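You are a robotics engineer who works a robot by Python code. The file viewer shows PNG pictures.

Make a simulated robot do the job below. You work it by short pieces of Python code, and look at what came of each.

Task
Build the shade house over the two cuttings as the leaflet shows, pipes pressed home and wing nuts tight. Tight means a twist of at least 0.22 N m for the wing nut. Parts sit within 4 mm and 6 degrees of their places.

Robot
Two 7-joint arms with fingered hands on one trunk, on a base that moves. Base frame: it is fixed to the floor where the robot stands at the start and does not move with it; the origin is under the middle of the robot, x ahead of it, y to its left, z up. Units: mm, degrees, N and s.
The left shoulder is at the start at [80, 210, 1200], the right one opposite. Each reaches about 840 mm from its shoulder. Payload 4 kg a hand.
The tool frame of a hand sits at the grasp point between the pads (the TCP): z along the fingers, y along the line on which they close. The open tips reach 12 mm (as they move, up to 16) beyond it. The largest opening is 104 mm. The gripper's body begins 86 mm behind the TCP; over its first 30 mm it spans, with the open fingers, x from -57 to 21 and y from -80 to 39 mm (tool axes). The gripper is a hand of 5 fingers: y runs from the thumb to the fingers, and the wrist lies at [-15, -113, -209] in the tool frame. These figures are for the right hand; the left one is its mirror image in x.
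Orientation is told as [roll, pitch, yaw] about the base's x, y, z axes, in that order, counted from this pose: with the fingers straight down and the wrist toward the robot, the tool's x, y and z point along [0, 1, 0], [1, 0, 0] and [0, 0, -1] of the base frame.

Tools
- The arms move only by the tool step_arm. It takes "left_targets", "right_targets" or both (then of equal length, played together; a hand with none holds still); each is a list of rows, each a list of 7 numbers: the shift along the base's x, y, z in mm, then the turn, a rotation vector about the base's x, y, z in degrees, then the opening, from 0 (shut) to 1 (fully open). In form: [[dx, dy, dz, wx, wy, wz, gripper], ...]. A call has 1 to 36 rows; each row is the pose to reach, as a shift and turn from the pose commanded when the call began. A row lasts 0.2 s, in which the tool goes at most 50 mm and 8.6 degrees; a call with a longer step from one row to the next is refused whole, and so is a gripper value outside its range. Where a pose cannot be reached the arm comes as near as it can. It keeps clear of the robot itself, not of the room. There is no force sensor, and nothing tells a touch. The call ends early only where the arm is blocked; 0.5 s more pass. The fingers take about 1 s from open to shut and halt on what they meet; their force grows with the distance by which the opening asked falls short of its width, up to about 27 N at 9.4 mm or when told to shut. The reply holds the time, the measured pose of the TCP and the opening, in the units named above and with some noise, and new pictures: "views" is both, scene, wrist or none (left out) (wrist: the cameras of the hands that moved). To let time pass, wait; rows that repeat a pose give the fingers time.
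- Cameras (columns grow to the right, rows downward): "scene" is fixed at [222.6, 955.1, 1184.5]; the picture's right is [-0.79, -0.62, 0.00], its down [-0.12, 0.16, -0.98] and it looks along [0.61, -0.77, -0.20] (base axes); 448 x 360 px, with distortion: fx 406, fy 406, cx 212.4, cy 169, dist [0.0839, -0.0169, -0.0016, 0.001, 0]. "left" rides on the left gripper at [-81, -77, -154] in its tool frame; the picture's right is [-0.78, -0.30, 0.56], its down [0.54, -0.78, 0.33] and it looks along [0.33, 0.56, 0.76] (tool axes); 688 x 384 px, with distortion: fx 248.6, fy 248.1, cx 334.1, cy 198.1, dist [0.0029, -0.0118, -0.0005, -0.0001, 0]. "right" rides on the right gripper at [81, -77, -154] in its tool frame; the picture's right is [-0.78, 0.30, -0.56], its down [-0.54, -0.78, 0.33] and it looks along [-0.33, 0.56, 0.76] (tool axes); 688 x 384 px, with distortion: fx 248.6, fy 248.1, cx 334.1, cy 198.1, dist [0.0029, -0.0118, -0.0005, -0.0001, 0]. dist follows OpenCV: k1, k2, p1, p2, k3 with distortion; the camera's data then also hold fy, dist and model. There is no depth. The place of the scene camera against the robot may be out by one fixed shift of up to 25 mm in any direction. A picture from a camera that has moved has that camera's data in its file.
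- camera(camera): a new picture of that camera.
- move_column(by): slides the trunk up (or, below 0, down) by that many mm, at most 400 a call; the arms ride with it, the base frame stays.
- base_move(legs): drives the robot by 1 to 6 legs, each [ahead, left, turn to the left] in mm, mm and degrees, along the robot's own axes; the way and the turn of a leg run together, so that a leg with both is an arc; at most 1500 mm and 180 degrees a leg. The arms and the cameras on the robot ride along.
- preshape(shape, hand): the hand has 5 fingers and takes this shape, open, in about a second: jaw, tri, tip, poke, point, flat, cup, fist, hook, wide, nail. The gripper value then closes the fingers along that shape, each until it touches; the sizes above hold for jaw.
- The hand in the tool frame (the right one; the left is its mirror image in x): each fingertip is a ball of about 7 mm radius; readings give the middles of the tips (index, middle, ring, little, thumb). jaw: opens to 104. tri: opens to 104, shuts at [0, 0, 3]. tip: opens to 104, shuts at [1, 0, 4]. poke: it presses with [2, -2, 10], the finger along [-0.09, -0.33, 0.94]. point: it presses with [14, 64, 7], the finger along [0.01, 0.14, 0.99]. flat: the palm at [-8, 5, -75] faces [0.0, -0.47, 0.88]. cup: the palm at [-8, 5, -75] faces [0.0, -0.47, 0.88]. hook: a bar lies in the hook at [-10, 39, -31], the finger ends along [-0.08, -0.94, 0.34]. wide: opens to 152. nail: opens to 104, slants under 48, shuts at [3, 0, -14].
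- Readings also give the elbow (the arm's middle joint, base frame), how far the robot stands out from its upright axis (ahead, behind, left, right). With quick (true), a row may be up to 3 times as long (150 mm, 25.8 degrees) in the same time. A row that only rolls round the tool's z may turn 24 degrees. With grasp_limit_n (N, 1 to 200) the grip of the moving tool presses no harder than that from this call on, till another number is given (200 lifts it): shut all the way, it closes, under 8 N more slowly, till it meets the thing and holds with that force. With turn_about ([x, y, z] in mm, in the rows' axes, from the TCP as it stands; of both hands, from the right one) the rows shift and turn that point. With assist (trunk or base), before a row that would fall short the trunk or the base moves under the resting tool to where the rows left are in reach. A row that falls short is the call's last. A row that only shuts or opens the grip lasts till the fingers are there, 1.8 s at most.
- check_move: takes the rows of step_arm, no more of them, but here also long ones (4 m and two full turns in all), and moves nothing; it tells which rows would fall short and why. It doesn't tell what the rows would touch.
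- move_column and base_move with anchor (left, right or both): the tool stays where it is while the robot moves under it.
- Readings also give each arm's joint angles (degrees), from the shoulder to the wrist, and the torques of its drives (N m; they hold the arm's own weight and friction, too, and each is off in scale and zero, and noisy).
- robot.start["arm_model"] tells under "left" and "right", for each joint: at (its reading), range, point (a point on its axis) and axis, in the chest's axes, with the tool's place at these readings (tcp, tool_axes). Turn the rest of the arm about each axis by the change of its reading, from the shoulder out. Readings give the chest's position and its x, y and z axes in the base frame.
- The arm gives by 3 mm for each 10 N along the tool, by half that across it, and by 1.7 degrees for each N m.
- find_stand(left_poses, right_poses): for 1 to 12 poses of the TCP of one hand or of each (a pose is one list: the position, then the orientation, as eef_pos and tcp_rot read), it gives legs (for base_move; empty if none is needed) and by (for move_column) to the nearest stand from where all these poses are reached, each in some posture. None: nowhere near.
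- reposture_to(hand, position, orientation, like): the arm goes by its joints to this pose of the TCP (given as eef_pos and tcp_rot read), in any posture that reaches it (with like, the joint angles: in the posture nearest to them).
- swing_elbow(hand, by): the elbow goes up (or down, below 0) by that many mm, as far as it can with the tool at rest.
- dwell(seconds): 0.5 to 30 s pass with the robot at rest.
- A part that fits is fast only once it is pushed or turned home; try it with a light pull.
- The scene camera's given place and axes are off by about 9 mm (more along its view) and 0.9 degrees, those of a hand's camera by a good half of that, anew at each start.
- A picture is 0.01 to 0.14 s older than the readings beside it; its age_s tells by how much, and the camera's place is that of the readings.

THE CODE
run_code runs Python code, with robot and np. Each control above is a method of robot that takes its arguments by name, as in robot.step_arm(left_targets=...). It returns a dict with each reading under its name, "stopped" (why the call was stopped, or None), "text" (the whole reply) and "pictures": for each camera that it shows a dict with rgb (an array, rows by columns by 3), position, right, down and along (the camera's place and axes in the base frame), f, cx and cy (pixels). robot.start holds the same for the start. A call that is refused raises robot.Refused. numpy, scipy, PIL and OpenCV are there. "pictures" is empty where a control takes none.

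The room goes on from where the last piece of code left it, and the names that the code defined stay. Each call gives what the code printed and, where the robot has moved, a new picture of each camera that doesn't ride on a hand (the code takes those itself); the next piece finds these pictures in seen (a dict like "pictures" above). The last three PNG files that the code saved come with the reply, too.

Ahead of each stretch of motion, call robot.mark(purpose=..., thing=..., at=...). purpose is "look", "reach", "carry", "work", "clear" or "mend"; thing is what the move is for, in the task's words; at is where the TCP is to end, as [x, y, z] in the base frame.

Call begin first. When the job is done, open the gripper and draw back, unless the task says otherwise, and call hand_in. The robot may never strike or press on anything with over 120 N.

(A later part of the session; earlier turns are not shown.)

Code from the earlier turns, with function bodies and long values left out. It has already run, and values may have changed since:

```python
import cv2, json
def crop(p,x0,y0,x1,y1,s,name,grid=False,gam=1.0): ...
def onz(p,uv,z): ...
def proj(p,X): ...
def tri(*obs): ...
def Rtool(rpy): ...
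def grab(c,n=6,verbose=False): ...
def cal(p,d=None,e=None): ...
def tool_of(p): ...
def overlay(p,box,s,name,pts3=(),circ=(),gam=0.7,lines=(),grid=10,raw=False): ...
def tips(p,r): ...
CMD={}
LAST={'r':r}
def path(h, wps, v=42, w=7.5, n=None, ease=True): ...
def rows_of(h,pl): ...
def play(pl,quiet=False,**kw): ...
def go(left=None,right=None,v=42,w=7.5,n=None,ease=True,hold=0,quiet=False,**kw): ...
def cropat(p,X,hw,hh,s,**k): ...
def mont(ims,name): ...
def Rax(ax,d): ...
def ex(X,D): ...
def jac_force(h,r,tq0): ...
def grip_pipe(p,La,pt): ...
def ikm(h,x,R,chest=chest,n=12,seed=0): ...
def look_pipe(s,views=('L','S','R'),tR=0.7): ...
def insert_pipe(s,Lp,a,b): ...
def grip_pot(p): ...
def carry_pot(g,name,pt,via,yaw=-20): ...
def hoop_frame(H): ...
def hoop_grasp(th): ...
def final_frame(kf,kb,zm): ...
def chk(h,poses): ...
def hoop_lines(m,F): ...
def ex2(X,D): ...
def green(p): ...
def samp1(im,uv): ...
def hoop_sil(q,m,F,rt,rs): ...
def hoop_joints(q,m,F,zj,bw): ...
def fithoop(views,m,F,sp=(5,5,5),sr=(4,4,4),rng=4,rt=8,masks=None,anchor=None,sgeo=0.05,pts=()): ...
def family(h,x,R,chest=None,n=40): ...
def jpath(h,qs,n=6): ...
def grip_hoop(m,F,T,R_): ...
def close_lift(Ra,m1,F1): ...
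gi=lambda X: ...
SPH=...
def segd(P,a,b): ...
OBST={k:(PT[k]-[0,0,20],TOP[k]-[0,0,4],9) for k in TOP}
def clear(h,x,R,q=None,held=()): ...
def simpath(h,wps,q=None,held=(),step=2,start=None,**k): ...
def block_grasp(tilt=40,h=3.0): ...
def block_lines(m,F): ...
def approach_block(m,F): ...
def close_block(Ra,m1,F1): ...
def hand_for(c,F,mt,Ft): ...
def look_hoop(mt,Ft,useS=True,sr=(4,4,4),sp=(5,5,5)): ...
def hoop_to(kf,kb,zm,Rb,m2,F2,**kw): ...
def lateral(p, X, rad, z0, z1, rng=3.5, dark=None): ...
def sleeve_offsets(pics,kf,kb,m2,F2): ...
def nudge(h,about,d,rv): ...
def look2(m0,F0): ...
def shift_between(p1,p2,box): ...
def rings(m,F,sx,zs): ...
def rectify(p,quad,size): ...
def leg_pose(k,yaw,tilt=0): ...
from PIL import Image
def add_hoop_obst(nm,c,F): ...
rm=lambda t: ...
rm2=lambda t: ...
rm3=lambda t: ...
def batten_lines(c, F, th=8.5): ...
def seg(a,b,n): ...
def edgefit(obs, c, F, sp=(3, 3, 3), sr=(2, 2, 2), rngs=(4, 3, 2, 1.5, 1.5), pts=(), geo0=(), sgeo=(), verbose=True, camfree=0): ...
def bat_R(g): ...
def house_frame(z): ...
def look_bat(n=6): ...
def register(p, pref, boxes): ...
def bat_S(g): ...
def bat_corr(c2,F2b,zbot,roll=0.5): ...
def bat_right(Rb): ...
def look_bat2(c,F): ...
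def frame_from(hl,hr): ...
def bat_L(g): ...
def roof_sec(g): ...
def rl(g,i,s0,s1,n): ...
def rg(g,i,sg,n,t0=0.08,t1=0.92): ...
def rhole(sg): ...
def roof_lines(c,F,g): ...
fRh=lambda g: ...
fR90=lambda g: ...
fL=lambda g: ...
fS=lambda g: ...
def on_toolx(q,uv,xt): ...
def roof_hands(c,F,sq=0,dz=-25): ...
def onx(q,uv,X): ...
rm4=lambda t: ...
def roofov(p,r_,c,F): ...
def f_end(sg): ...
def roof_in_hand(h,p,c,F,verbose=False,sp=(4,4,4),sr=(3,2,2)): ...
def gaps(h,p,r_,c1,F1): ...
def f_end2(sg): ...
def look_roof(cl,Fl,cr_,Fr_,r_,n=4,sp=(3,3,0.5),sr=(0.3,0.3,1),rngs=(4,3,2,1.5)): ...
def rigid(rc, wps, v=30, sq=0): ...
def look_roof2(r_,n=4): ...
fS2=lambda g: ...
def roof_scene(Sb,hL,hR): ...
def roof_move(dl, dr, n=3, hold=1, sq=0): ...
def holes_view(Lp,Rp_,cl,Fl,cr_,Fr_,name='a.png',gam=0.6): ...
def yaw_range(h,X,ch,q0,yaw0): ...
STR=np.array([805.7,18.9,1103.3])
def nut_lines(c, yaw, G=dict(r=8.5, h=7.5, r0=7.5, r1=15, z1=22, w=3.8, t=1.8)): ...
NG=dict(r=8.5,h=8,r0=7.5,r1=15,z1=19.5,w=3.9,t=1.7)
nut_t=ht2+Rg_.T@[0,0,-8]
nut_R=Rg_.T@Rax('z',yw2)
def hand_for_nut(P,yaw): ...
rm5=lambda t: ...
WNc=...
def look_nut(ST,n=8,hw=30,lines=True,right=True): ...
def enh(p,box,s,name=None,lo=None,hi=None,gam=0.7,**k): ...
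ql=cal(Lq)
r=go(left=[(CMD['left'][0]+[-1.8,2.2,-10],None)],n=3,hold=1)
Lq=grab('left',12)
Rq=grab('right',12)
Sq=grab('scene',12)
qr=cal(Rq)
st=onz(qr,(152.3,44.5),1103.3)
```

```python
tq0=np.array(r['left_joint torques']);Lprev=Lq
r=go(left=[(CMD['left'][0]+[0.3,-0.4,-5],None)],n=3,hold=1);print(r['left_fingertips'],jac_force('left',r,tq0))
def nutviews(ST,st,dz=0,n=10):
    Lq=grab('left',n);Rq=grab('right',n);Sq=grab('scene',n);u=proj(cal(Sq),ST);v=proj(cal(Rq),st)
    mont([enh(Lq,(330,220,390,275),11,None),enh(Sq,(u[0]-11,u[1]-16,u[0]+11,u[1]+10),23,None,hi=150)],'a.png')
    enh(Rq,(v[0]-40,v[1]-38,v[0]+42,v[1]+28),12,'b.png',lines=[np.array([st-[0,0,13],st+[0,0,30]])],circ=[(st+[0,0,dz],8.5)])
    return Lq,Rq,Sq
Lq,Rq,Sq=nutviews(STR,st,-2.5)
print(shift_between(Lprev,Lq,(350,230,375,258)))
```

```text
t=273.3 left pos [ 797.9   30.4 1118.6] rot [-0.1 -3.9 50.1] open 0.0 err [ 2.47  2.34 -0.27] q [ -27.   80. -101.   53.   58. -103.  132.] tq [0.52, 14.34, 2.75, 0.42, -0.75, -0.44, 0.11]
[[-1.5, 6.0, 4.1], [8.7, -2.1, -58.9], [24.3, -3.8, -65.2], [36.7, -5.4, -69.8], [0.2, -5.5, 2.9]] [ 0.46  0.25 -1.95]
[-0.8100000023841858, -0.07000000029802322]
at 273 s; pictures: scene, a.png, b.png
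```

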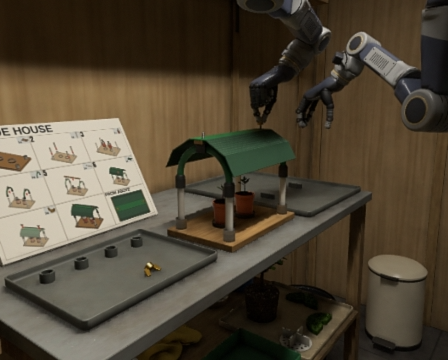

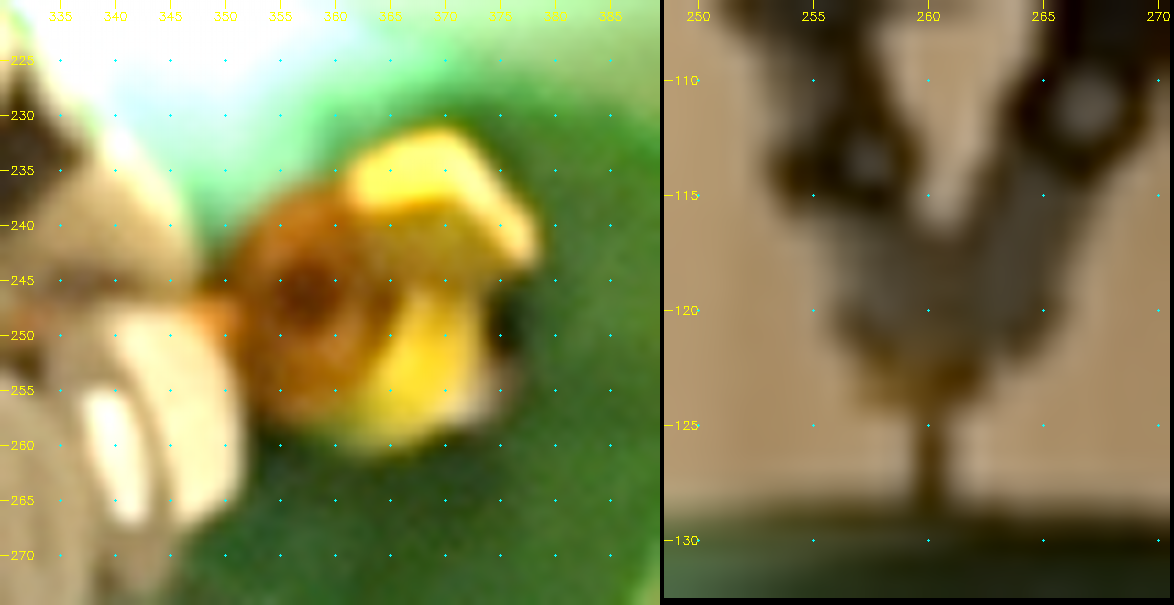

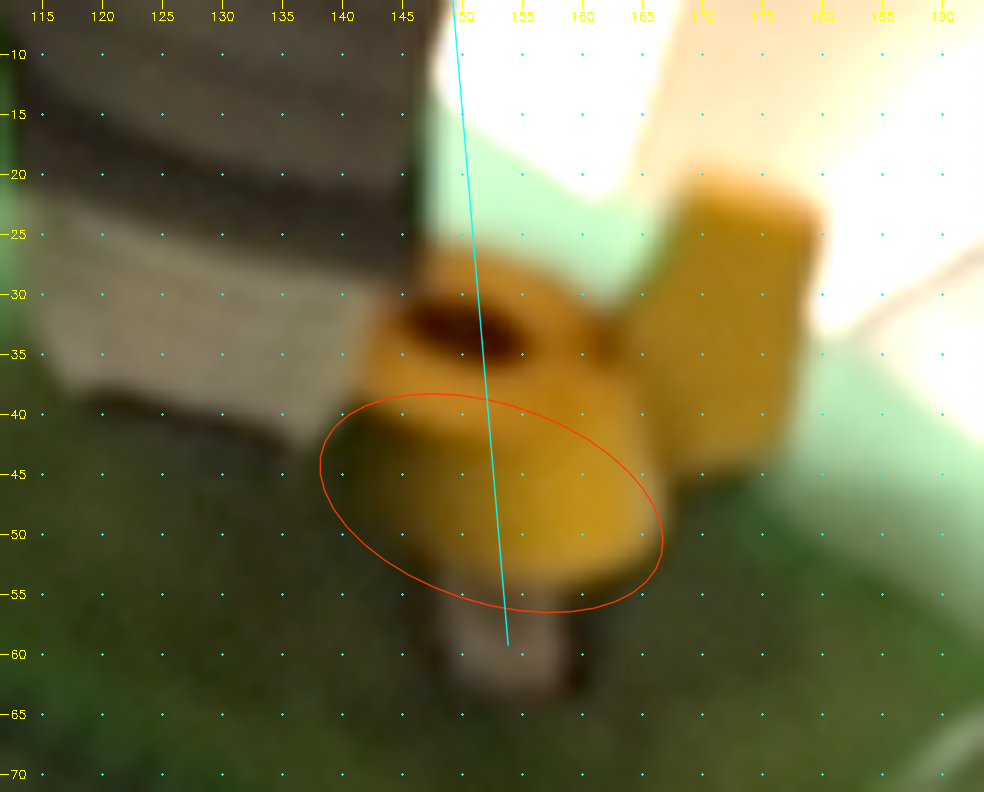

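```python
robot.mark(purpose='work',thing='wing nut on the right stud',at=[float(v) for v in CMD['left'][0]])
def turn_rows(h,axis,ang,dz=0,step=8.4,g=None,ease=True):
    x0,R0,g0=CMD[h];N=int(np.ceil(abs(ang)/step+(0.9 if ease else 0)));w=np.ones(N)
    if ease and N>3: w[0]=0.6;w[-1]=0.5
    u=np.cumsum(w)/w.sum();ax=np.array([axis[0],axis[1],x0[2]])
    return [(ax+Rax('z',ang*t)@(x0-ax)+[0,0,dz*t],Rax('z',ang*t)@R0,g0 if g is None else g0+(g-g0)*t) for t in u]
AX=CMD['left'][0]+CMD['left'][1]@nut_t;print(AX)
pl=turn_rows('left',AX,-90,dz=-0.4);print(robot.check_move(left_targets=rows_of('left',turn_rows('left',AX,-180)))['text'][:200])
Lprev=Lq
r=play({'left':pl+[pl[-1]]});print(r['left_fingertips'])
Lq,Rq,Sq=nutviews(STR,st,-3)
print(shift_between(Lprev,Lq,(350,230,375,258)), 'nut by pose',tool_of(Lq)[0]+tool_of(Lq)[1]@nut_t)
```

```text
[ 804.2   20.7 1100.3]
every row is in reach
left fingertips at the last pose, as now bent (base frame): [[810.0, 11.0, 1116.0], [825.0, 14.0, 1178.0], [839.0, 5.0, 1184.0], [849.0, -1.0, 1189.0], [818.0, 19.0, 1116.0]]
t=276.9 left pos [ 813.4   32.2 1118. ] rot [ -0.1  -4.  -39.6] open 0.0 err [ 1.84  2.73 -0.47] q [   5.   90. -115.   87.   49.  -40.   70.] tq [0.38, 11.88, 4.63, 0.24, -0.55, 0.22, 0.05]
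[[-1.5, 6.0, 4.1], [8.7, -2.1, -58.9], [24.3, -3.8, -65.2], [36.7, -5.4, -69.8], [-1.5, -6.3, 2.9]]
[-1.8600000143051147, -4.110000133514404] nut by pose [ 805.     23.7  1098.81]
at 277 s; pictures: scene, a.png, b.png
```

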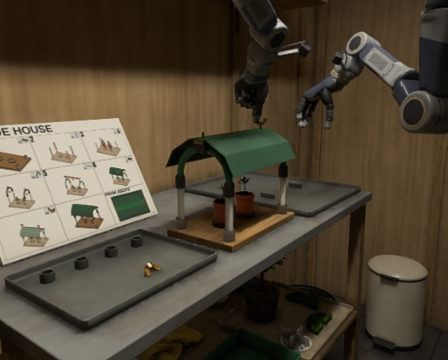

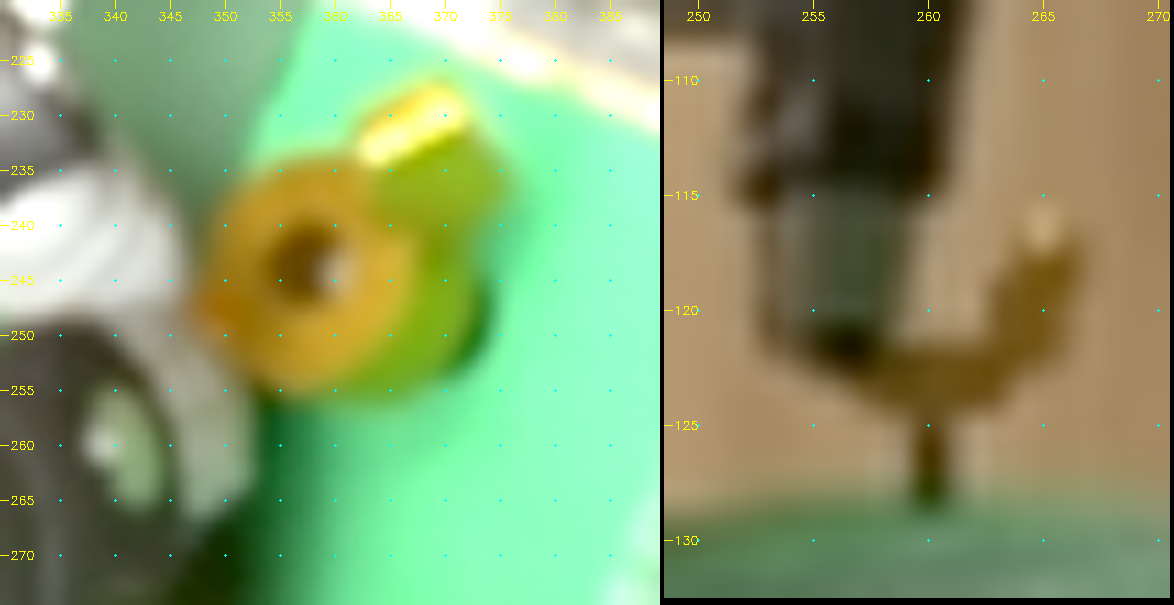

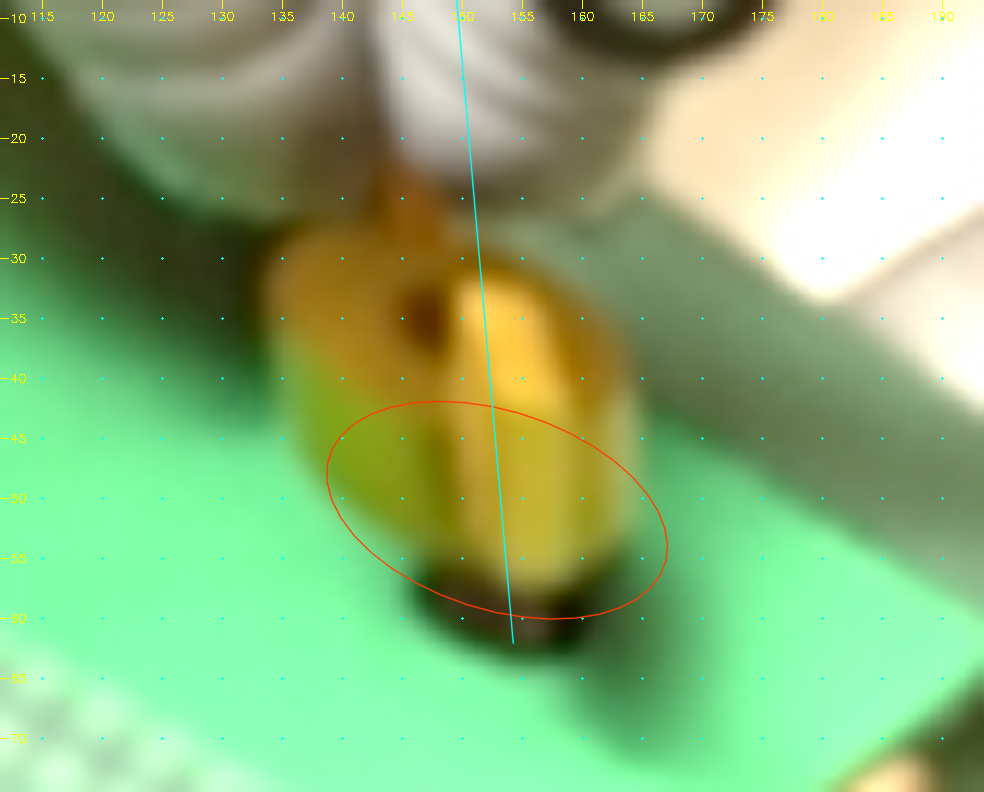

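```python
def shift_rows(pl,d):
    N=len(pl);return [(x+np.array(d)*min(1,(i+1)/(0.5*N)),R,g) for i,(x,R,g) in enumerate(pl)]
pl=shift_rows(turn_rows('left',AX,-100,dz=-0.6),[0.4,-2.6,0]);AX=AX+[0.4,-2.6,0]
print(robot.check_move(left_targets=rows_of('left',pl))['text'][:60])
Lprev=Lq;Sprev2=Sq
r=play({'left':pl+[pl[-1]]});print(r['left_fingertips'])
Lq,Rq,Sq=nutviews(STR,st,-3)
print(shift_between(Lprev,Lq,(350,226,375,256)), 'nut by pose',tool_of(Lq)[0]+tool_of(Lq)[1]@nut_t, r["left joints allow a turn about the tool's z of"])
```

```text
every row is in reach
left fingertips at the last pose, as n
t=280.0 left pos [ 814.    11.3 1117.4] rot [  -0.1   -4.  -139.8] open 0.0 err [ 2.04  1.97 -0.47] q [ -21.   78.  -88.   13.  125.  -92. -109.] tq [-0.35, 17.12, 1.37, 0.82, 0.73, -0.18, 0.05]
[[-2.1, 5.7, 2.8], [8.7, -2.1, -58.9], [24.3, -3.8, -65.2], [36.7, -5.4, -69.8], [-0.4, -5.7, 2.5]]
[0.15000000596046448, 4.309999942779541] nut by pose [ 805.04   21.01 1098.21] [0.0, -70.0]
at 280 s; pictures: scene, a.png, b.png
```

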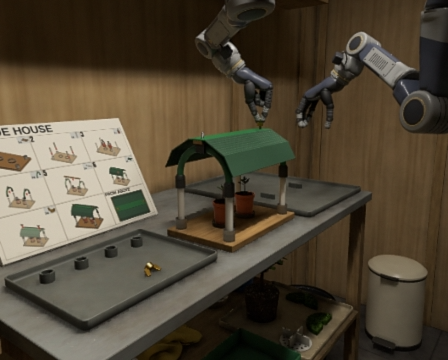

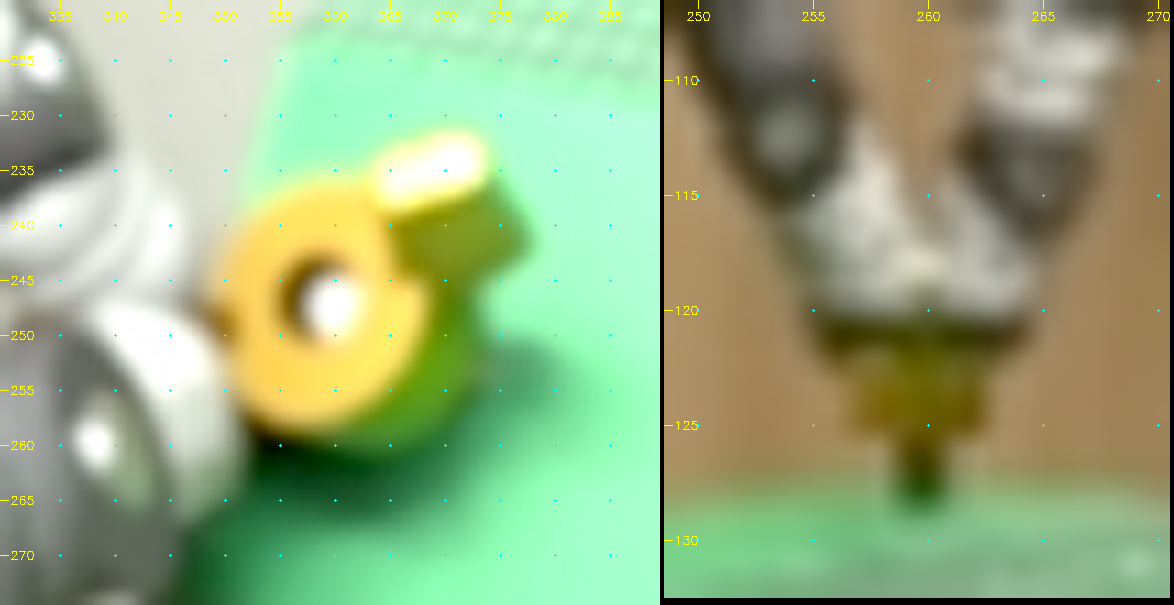

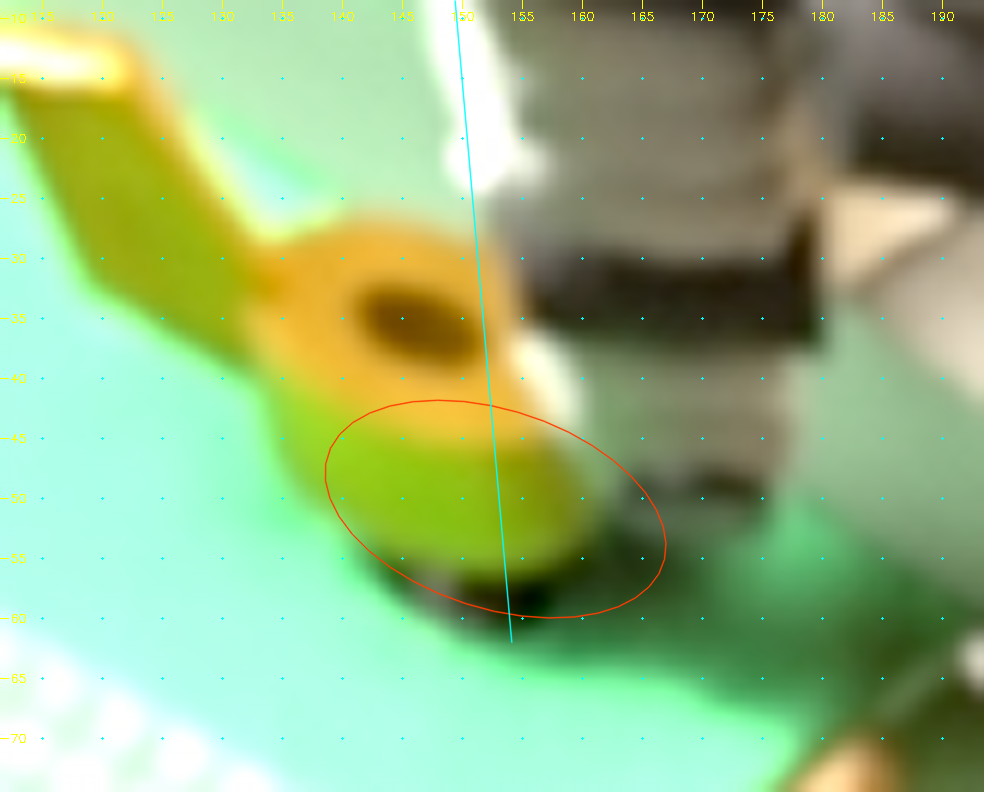

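```python
Sh0=Sq
r=go(left=[(CMD['left'][0]+[0,-1,0],None,0.175)],n=2,ease=False,hold=1)
print(r['left_fingertips'])
Lq,Rq,Sq=nutviews(STR,st,-5)
```

```text
t=282.8 left pos [ 813.3    9.5 1118.6] rot [  -0.2   -3.9 -139.6] open 15.0 err [1.34 1.17 0.73] q [ -21.   78.  -88.   13.  125.  -92. -109.] tq [0.38, 16.41, 1.61, 1.06, 0.75, -0.39, -0.02]
[[-0.2, 16.4, 4.9], [8.7, -2.8, -46.4], [25.7, -7.2, -55.5], [36.7, -8.2, -62.2], [0.5, -17.8, 3.2]]
at 283 s; pictures: scene, a.png, b.png
```

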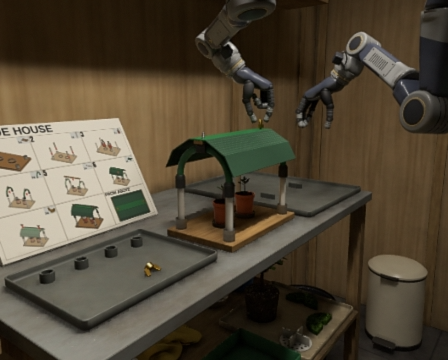

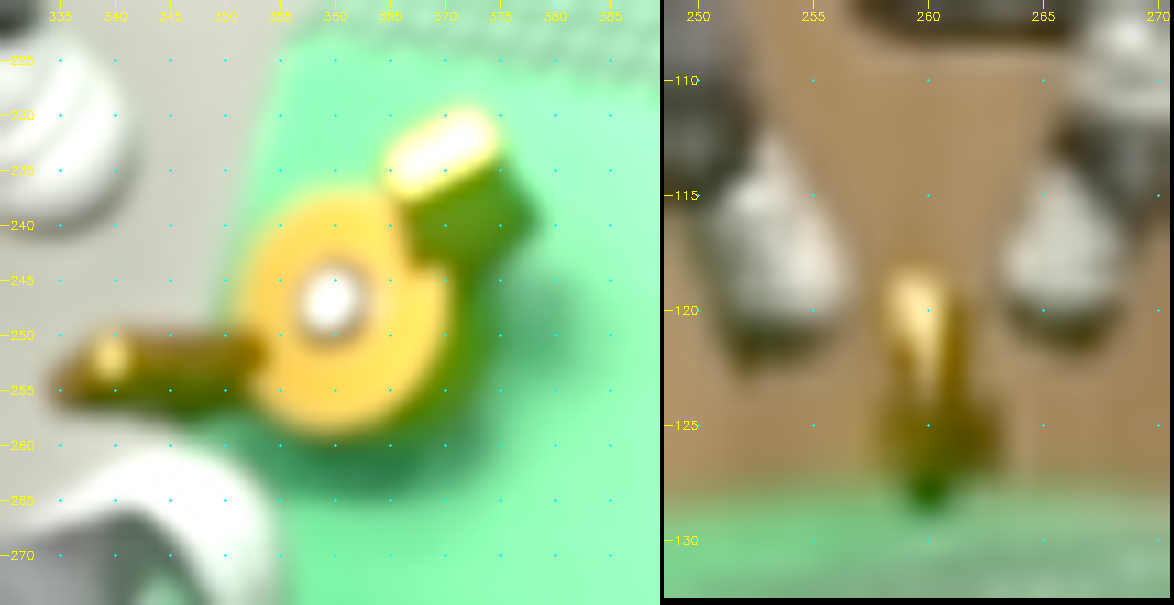

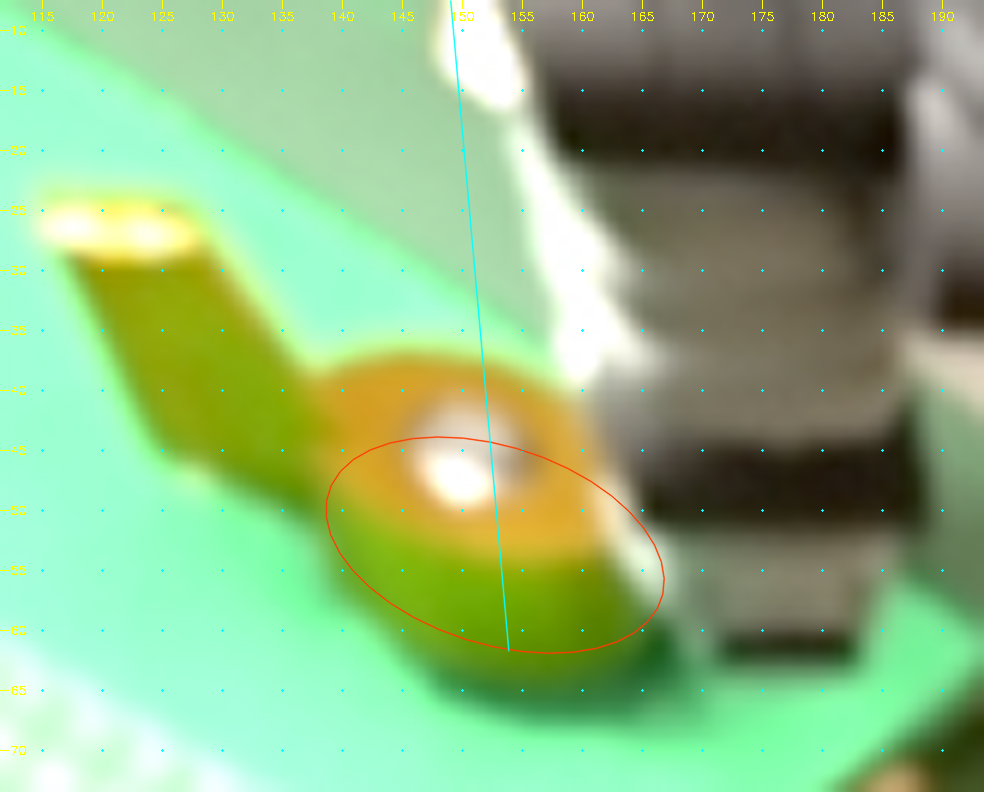

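```python
import inspect
Lq,Rq,Sq=nutviews(STR,st,-8)
Image.fromarray(np.hstack([cv2.resize(Lq['rgb'],None,fx=1.2,fy=1.2),cv2.resize(Rq['rgb'],None,fx=1.2,fy=1.2)])).save('c.png')
print(st,AX,NG,nut_t,nut_R)
r=LAST['r'];print(r['text'])
```

```text
[ 804.58   18.37 1103.3 ] [ 804.6   18.1 1100.3] {'r': 8.5, 'h': 8, 'r0': 7.5, 'r1': 15, 'z1': 19.5, 'w': 3.9, 't': 1.7} [-11.42  -1.28  18.54] [[-0.    1.   -0.  ]
 [ 1.    0.    0.07]
 [ 0.07 -0.   -1.  ]]
time: 282.8
left_eef_pos: [813.3, 9.5, 1118.6]
left_tcp_rot: [-0.2, -3.9, -139.6]
left_opening: 15.0
left_shape: tip
left_fingertips: [[-0.2, 16.4, 4.9], [8.7, -2.8, -46.4], [25.7, -7.2, -55.5], [36.7, -8.2, -62.2], [0.5, -17.8, 3.2]]
left_joint angles: [-21.3, 78.2, -88.1, 12.8, 124.6, -91.5, -108.8]
left_joint torques: [0.38, 16.41, 1.61, 1.06, 0.75, -0.39, -0.02]
left_elbow: [685.2, 261.7, 1376.8]
right_eef_pos: [739.5, -170.6, 1090.2]
right_tcp_rot: [5.4, -0.1, 0.0]
right_opening: 63.6
right_shape: wide
right_fingertips: [[6.2, 38.8, 4.1], [-11.1, 39.4, 4.0], [-26.8, 39.7, 0.3], [-43.4, 41.4, -11.1], [-0.2, -40.6, 2.9]]
right_joint angles: [-12.0, 6.0, 46.7, 114.4, 20.0, -89.5, -28.8]
right_joint torques: [-0.04, 4.58, -0.13, 5.55, 0.5, 0.66, 0.08]
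right_elbow: [419.5, -48.3, 1138.9]
left joints allow a turn about the tool's z of: [0.0, -70.0]
trunk travel left (down, up): [-814.0, 26.0]
robot x, y, heading: [323.4, 140.5, 0.1]
stands out: [654.0, 270.0, 292.0, 398.0]
chest position: [328.7, 140.5, 1439.1]
chest axes: [[1.0, 0.0006, -0.0026], [-0.0006, 1.0, 0.0009], [0.0026, -0.0009, 1.0]]
at 283 s; pictures: a.png, b.png, c.png
```

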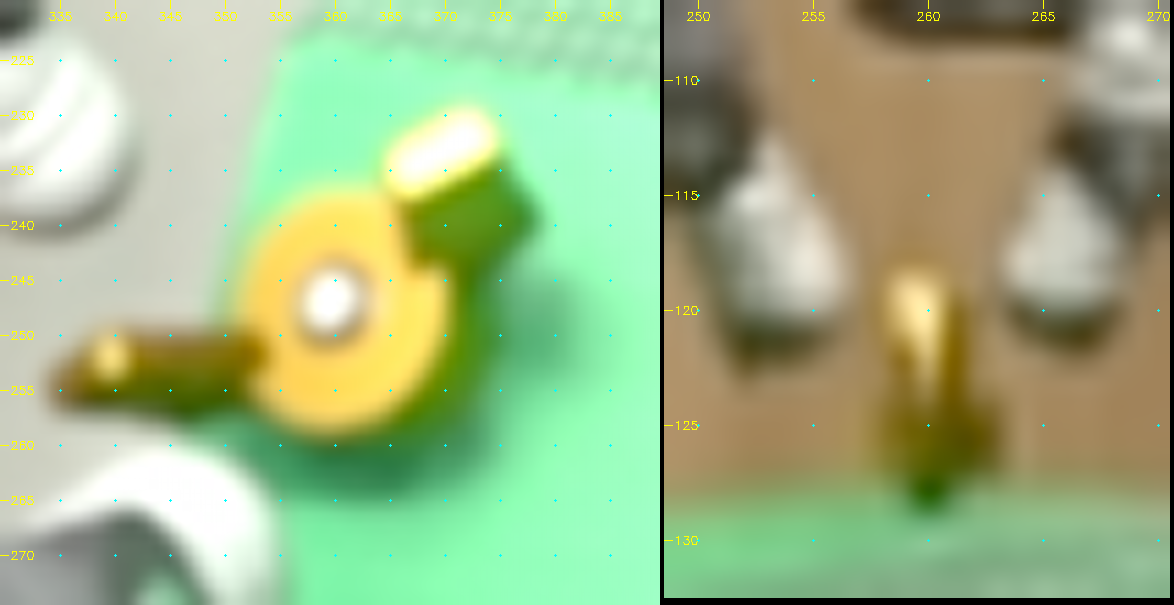

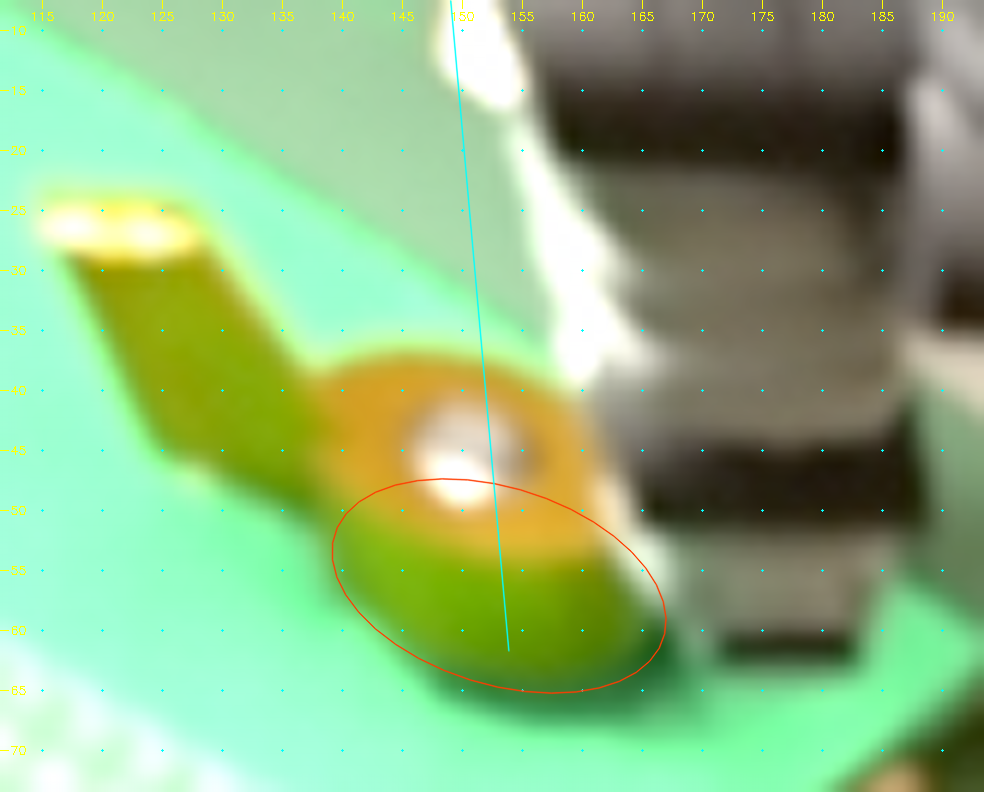

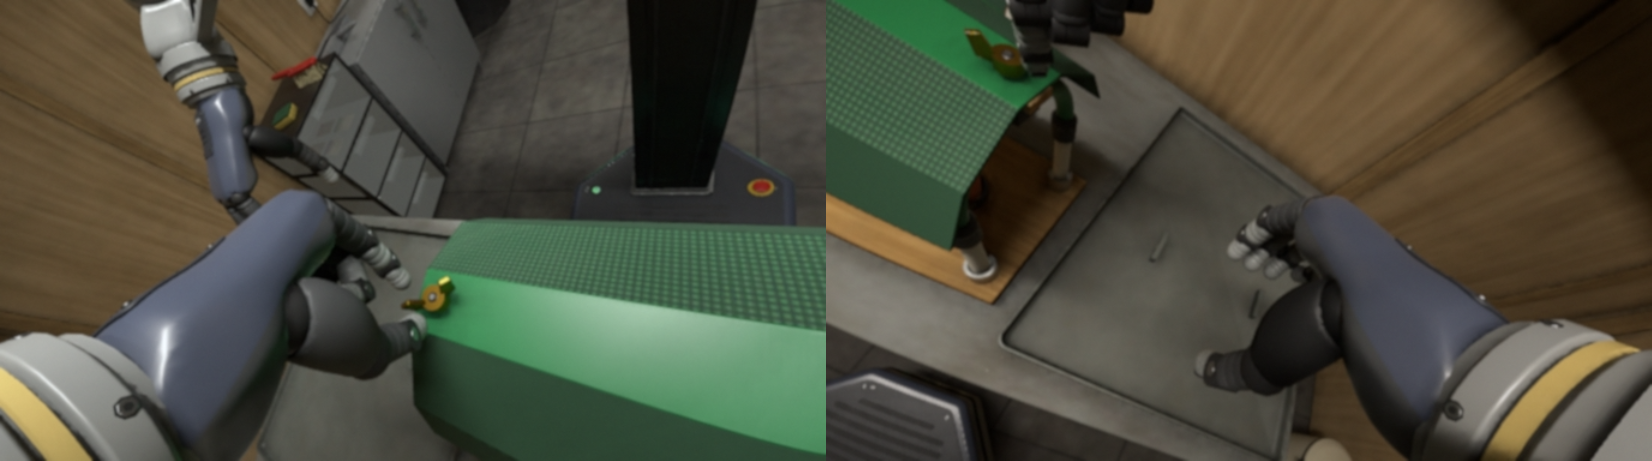

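```python
Lc,Rc,Sc=cal(Lq),cal(Rq),cal(Sq)
print(onz(Lc,(359.3,246.7),1103.3),onz(Rc,(150.3,45),1103.3),tri((Lc,(359.3,246.7)),(Rc,(150.3,45))))
w1=onz(Lc,(339.5,252),1114);w2=onz(Lc,(369.7,233.5),1114);print(w1,w2,(w1+w2)/2,np.degrees(np.arctan2(*(w1-w2)[1::-1])),np.linalg.norm(w1-w2))
print(tips(Lq,LAST['r']),tool_of(Lq)[0],CMD['left'][0])
print(SPH,OBST.keys())
```

```text
[ 803.93   18.83 1103.3 ] [ 805.02   20.26 1103.3 ] (array([ 804. ,   19.5, 1104.3]), [0.0, 0.0])
[ 812.63    9.96 1114.  ] [ 793.88   31.21 1114.  ] [ 803.26   20.59 1114.  ] -48.56781993329322 28.34230339217172
[array([ 799.81,    0.62, 1114.36]), array([ 822.91,    8.31, 1164.23]), array([ 837.71,   -1.46, 1172.97]), array([ 845.93,   -8.94, 1179.56]), array([ 826.42,   22.17, 1113.75])] [ 812.7    11.23 1118.14] [ 811.96    8.33 1117.87]
[((-15, -113, -209), 58), ((-15, -85, -172), 42), ((-15, -55, -132), 42), ((-17, -25, -105), 42), ((-17, 10, -85), 36), ((-35, 20, -60), 26), ((5, 35, -55), 18), ((-25, 35, -45), 22), ((0, -42, -55), 20), ((0, -30, -25), 13), ((0, 28, -20), 20), ((81, -77, -154), 22), ((40, -80, -165), 14)] dict_keys(['sFL', 'sBL', 'sFR', 'sBR', 'ring1', 'ring2', 'hB0', 'hB1', 'hB2', 'hB3', 'hB4', 'hB5', 'hB6', 'hB7', 'hB8', 'hB9', 'hBstud', 'hA0', 'hA1', 'hA2', 'hA3', 'hA4', 'hA5', 'hA6', 'hA7', 'hA8', 'hA9', 'hAstud', 'batten', 'roof-60', 'roof-25', 'roof25', 'roof60', 'roof-90', 'roof90', 'stL'])
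at 283 s; pictures: none, as the robot has not moved
```

```python
AXR=np.array([804.0,18.7])
def orb(ax,beta,r,z): return np.array([ax[0]+r*np.cos(np.radians(beta)),ax[1]+r*np.sin(np.radians(beta)),z])
def spin_rows(h,ax,b0,b1,z0,z1,y0,y1,tt,g,r=17,N=None,pitch=-4):
    N=N or int(np.ceil(max(abs(b1-b0)/27,abs(y1-y0)/8.0)+0.9));w=np.ones(N);w[0]=0.6;w[-1]=0.5;u=np.cumsum(w)/w.sum();pl=[]
    for t in u:
        R=Rtool([0,pitch,y0+(y1-y0)*t]);pl.append((orb(ax,b0+(b1-b0)*t,r,z0+(z1-z0)*t)-R@tt,R,g))
    return pl
tt=np.array([0.5,-30.3,4.0]);R=Rtool([0,-4,-130]);P=orb(AXR,-2,18,1107.5)-R@tt
print(P)
sv=CMD['left'];pl=path('left',[(P,R,0.42)],n=4)
CMD['left']=[P,R,0.42];pl2=spin_rows('left',AXR,-2,-197,1107.5,1107,-130,-50,tt,0.42);CMD['left']=sv
print(len(pl2),robot.check_move(left_targets=rows_of('left',pl+pl2))['text'])
robot.mark(purpose='work',thing='wing nut on the right stud',at=[float(v) for v in pl2[-1][0]])
r=play({'left':pl});print(r['left_fingertips'])
Lq,Rq,Sq=nutviews(STR,st,-8,n=5);T=tips(Lq,r);print(T[4],T[0])
```

```text
[ 802.36   -4.55 1113.6 ]
11 every row is in reach
left fingertips at the last pose, as now bent (base frame): [[819.0, -10.0, 1110.0], [811.0, 13.0, 1160.0], [820.0, 26.0, 1169.0], [828.0, 35.0, 1175.0], [797.0, 15.0, 1109.0]]
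t=284.1 left pos [ 803.2   -2.2 1115.4] rot [  -0.1   -4.3 -130.1] open 42.1 err [0.84 2.35 1.8 ] q [-14.  77. -90.  29. 126. -79. -95.] tq [-0.14, 15.74, 3.32, 1.05, 0.87, -0.15, -0.03]
[[0.2, 28.7, 4.5], [8.7, -2.8, -46.4], [25.7, -7.2, -55.5], [36.7, -8.2, -62.2], [-0.1, -28.4, 3.3]]
[ 821.06   20.19 1108.69] [ 784.55  -23.63 1111.63]
at 284 s; pictures: scene, a.png, b.png
```

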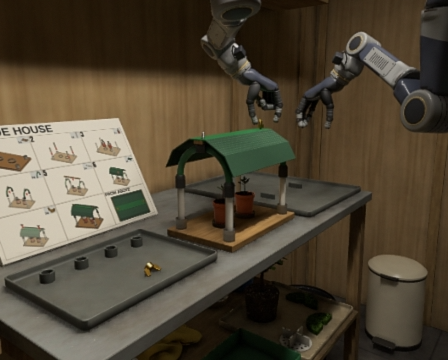

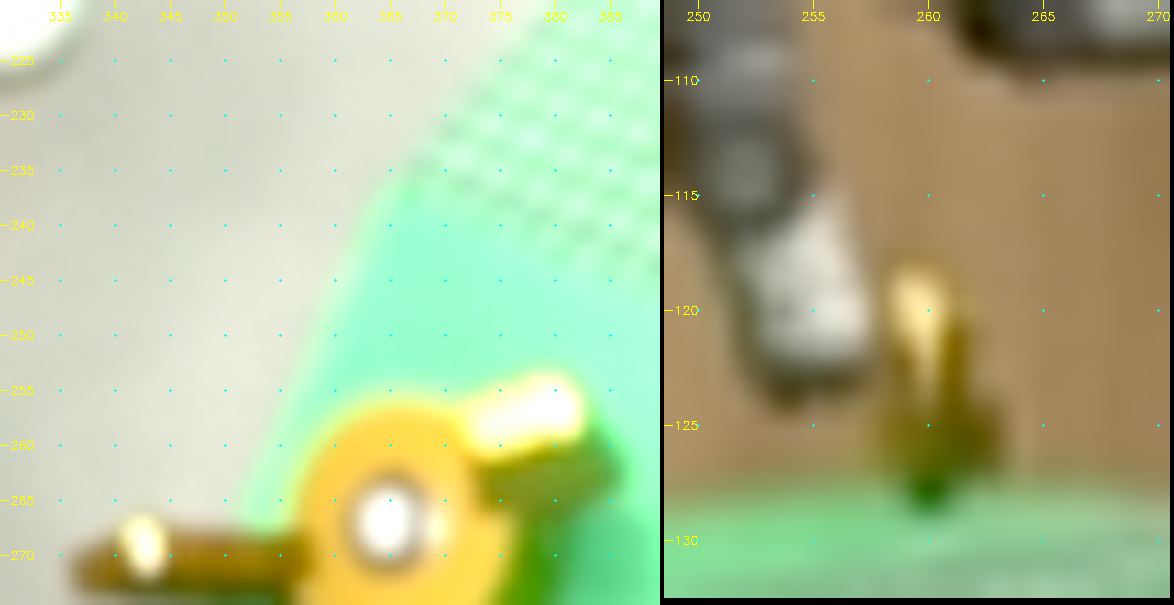

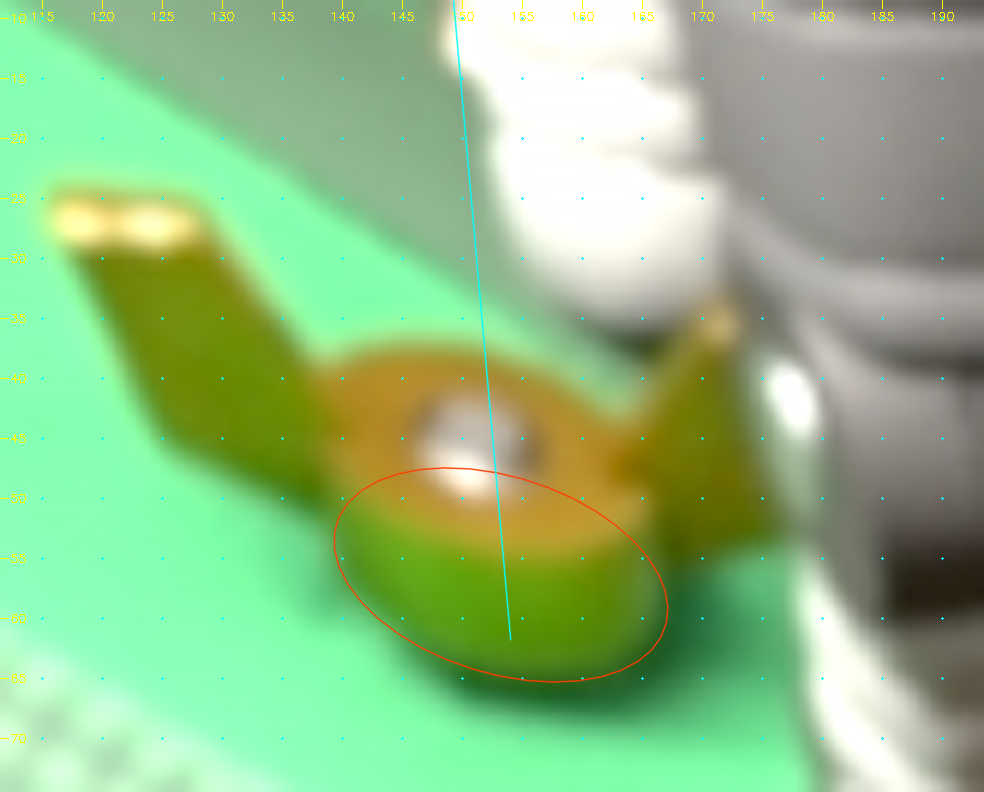

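```python
R0q,S0q,L0q=Rq,Sq,Lq
tt=np.array([-0.1,-28.4,3.3])
pl2=spin_rows('left',AXR-[0.3,0.6],0,-197,1106.8,1106.3,-130,-50,tt,0.42,r=17)
r=play({'left':pl2});print(r['left_fingertips'])
def nv(ST,st,dz=0,n=8,hw=30):
    Lq=grab('left',n);Rq=grab('right',n);Sq=grab('scene',n);u=proj(cal(Sq),ST);v=proj(cal(Rq),st);w=proj(cal(Lq),ST)
    mont([enh(Lq,(w[0]-hw,w[1]-hw,w[0]+hw,w[1]+hw),10,None),enh(Sq,(u[0]-11,u[1]-16,u[0]+11,u[1]+10),23,None,hi=150)],'a.png')
    enh(Rq,(v[0]-40,v[1]-38,v[0]+42,v[1]+28),12,'b.png',circ=[(st+[0,0,dz],8.5)])
    return Lq,Rq,Sq
Lq,Rq,Sq=nv(STR,st,-8);T=tips(Lq,r);print(T[4],T[0],np.linalg.norm(T[4][:2]-[804.2,19.3]))
```

```text
t=286.7 left pos [ 809.5    4.6 1115.7] rot [  0.   -4.3 -49.9] open 43.4 err [3.92 2.99 4.13] q [   0.   94. -121.   83.   57.  -29.   60.] tq [-2.22, 7.61, 2.3, 3.09, 0.64, 0.49, 0.25]
[[0.2, 28.7, 4.5], [8.7, -2.8, -46.4], [25.7, -7.2, -55.5], [36.7, -8.2, -62.2], [-2.1, -26.6, 2.8]]
[ 789.49   22.69 1111.55] [ 826.76  -18.2  1113.86] 15.097535522208956
at 287 s; pictures: scene, a.png, b.png
```

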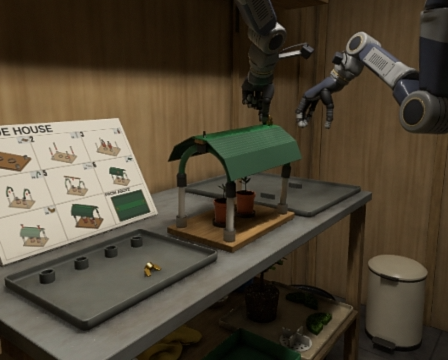

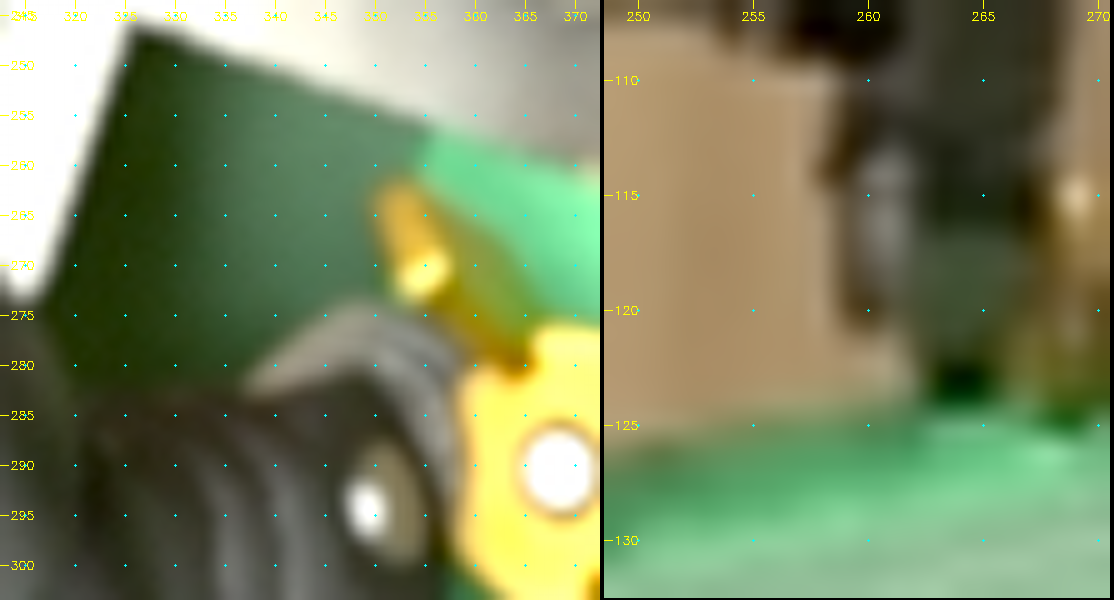

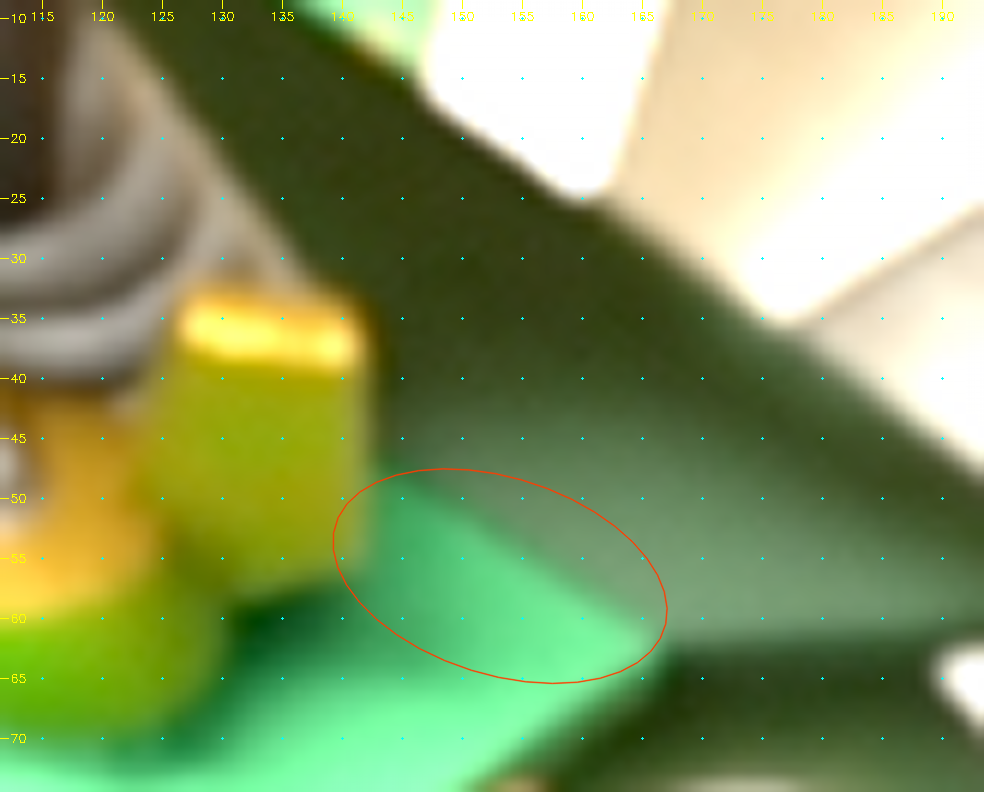

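```python
mont([crop(S0q,150,100,320,270,4,None,gam=0.7,grid=20),crop(Sq,150,100,320,270,4,None,gam=0.7,grid=20)],'a.png')
mont([crop(R0q,0,0,280,280,2.6,None,gam=0.7,grid=40),crop(Rq,0,0,280,280,2.6,None,gam=0.7,grid=40)],'b.png')
crop(Lq,150,60,688,384,2.4,'c.png',gam=0.7,grid=40)
```

```text
at 287 s; pictures: a.png, b.png, c.png
```

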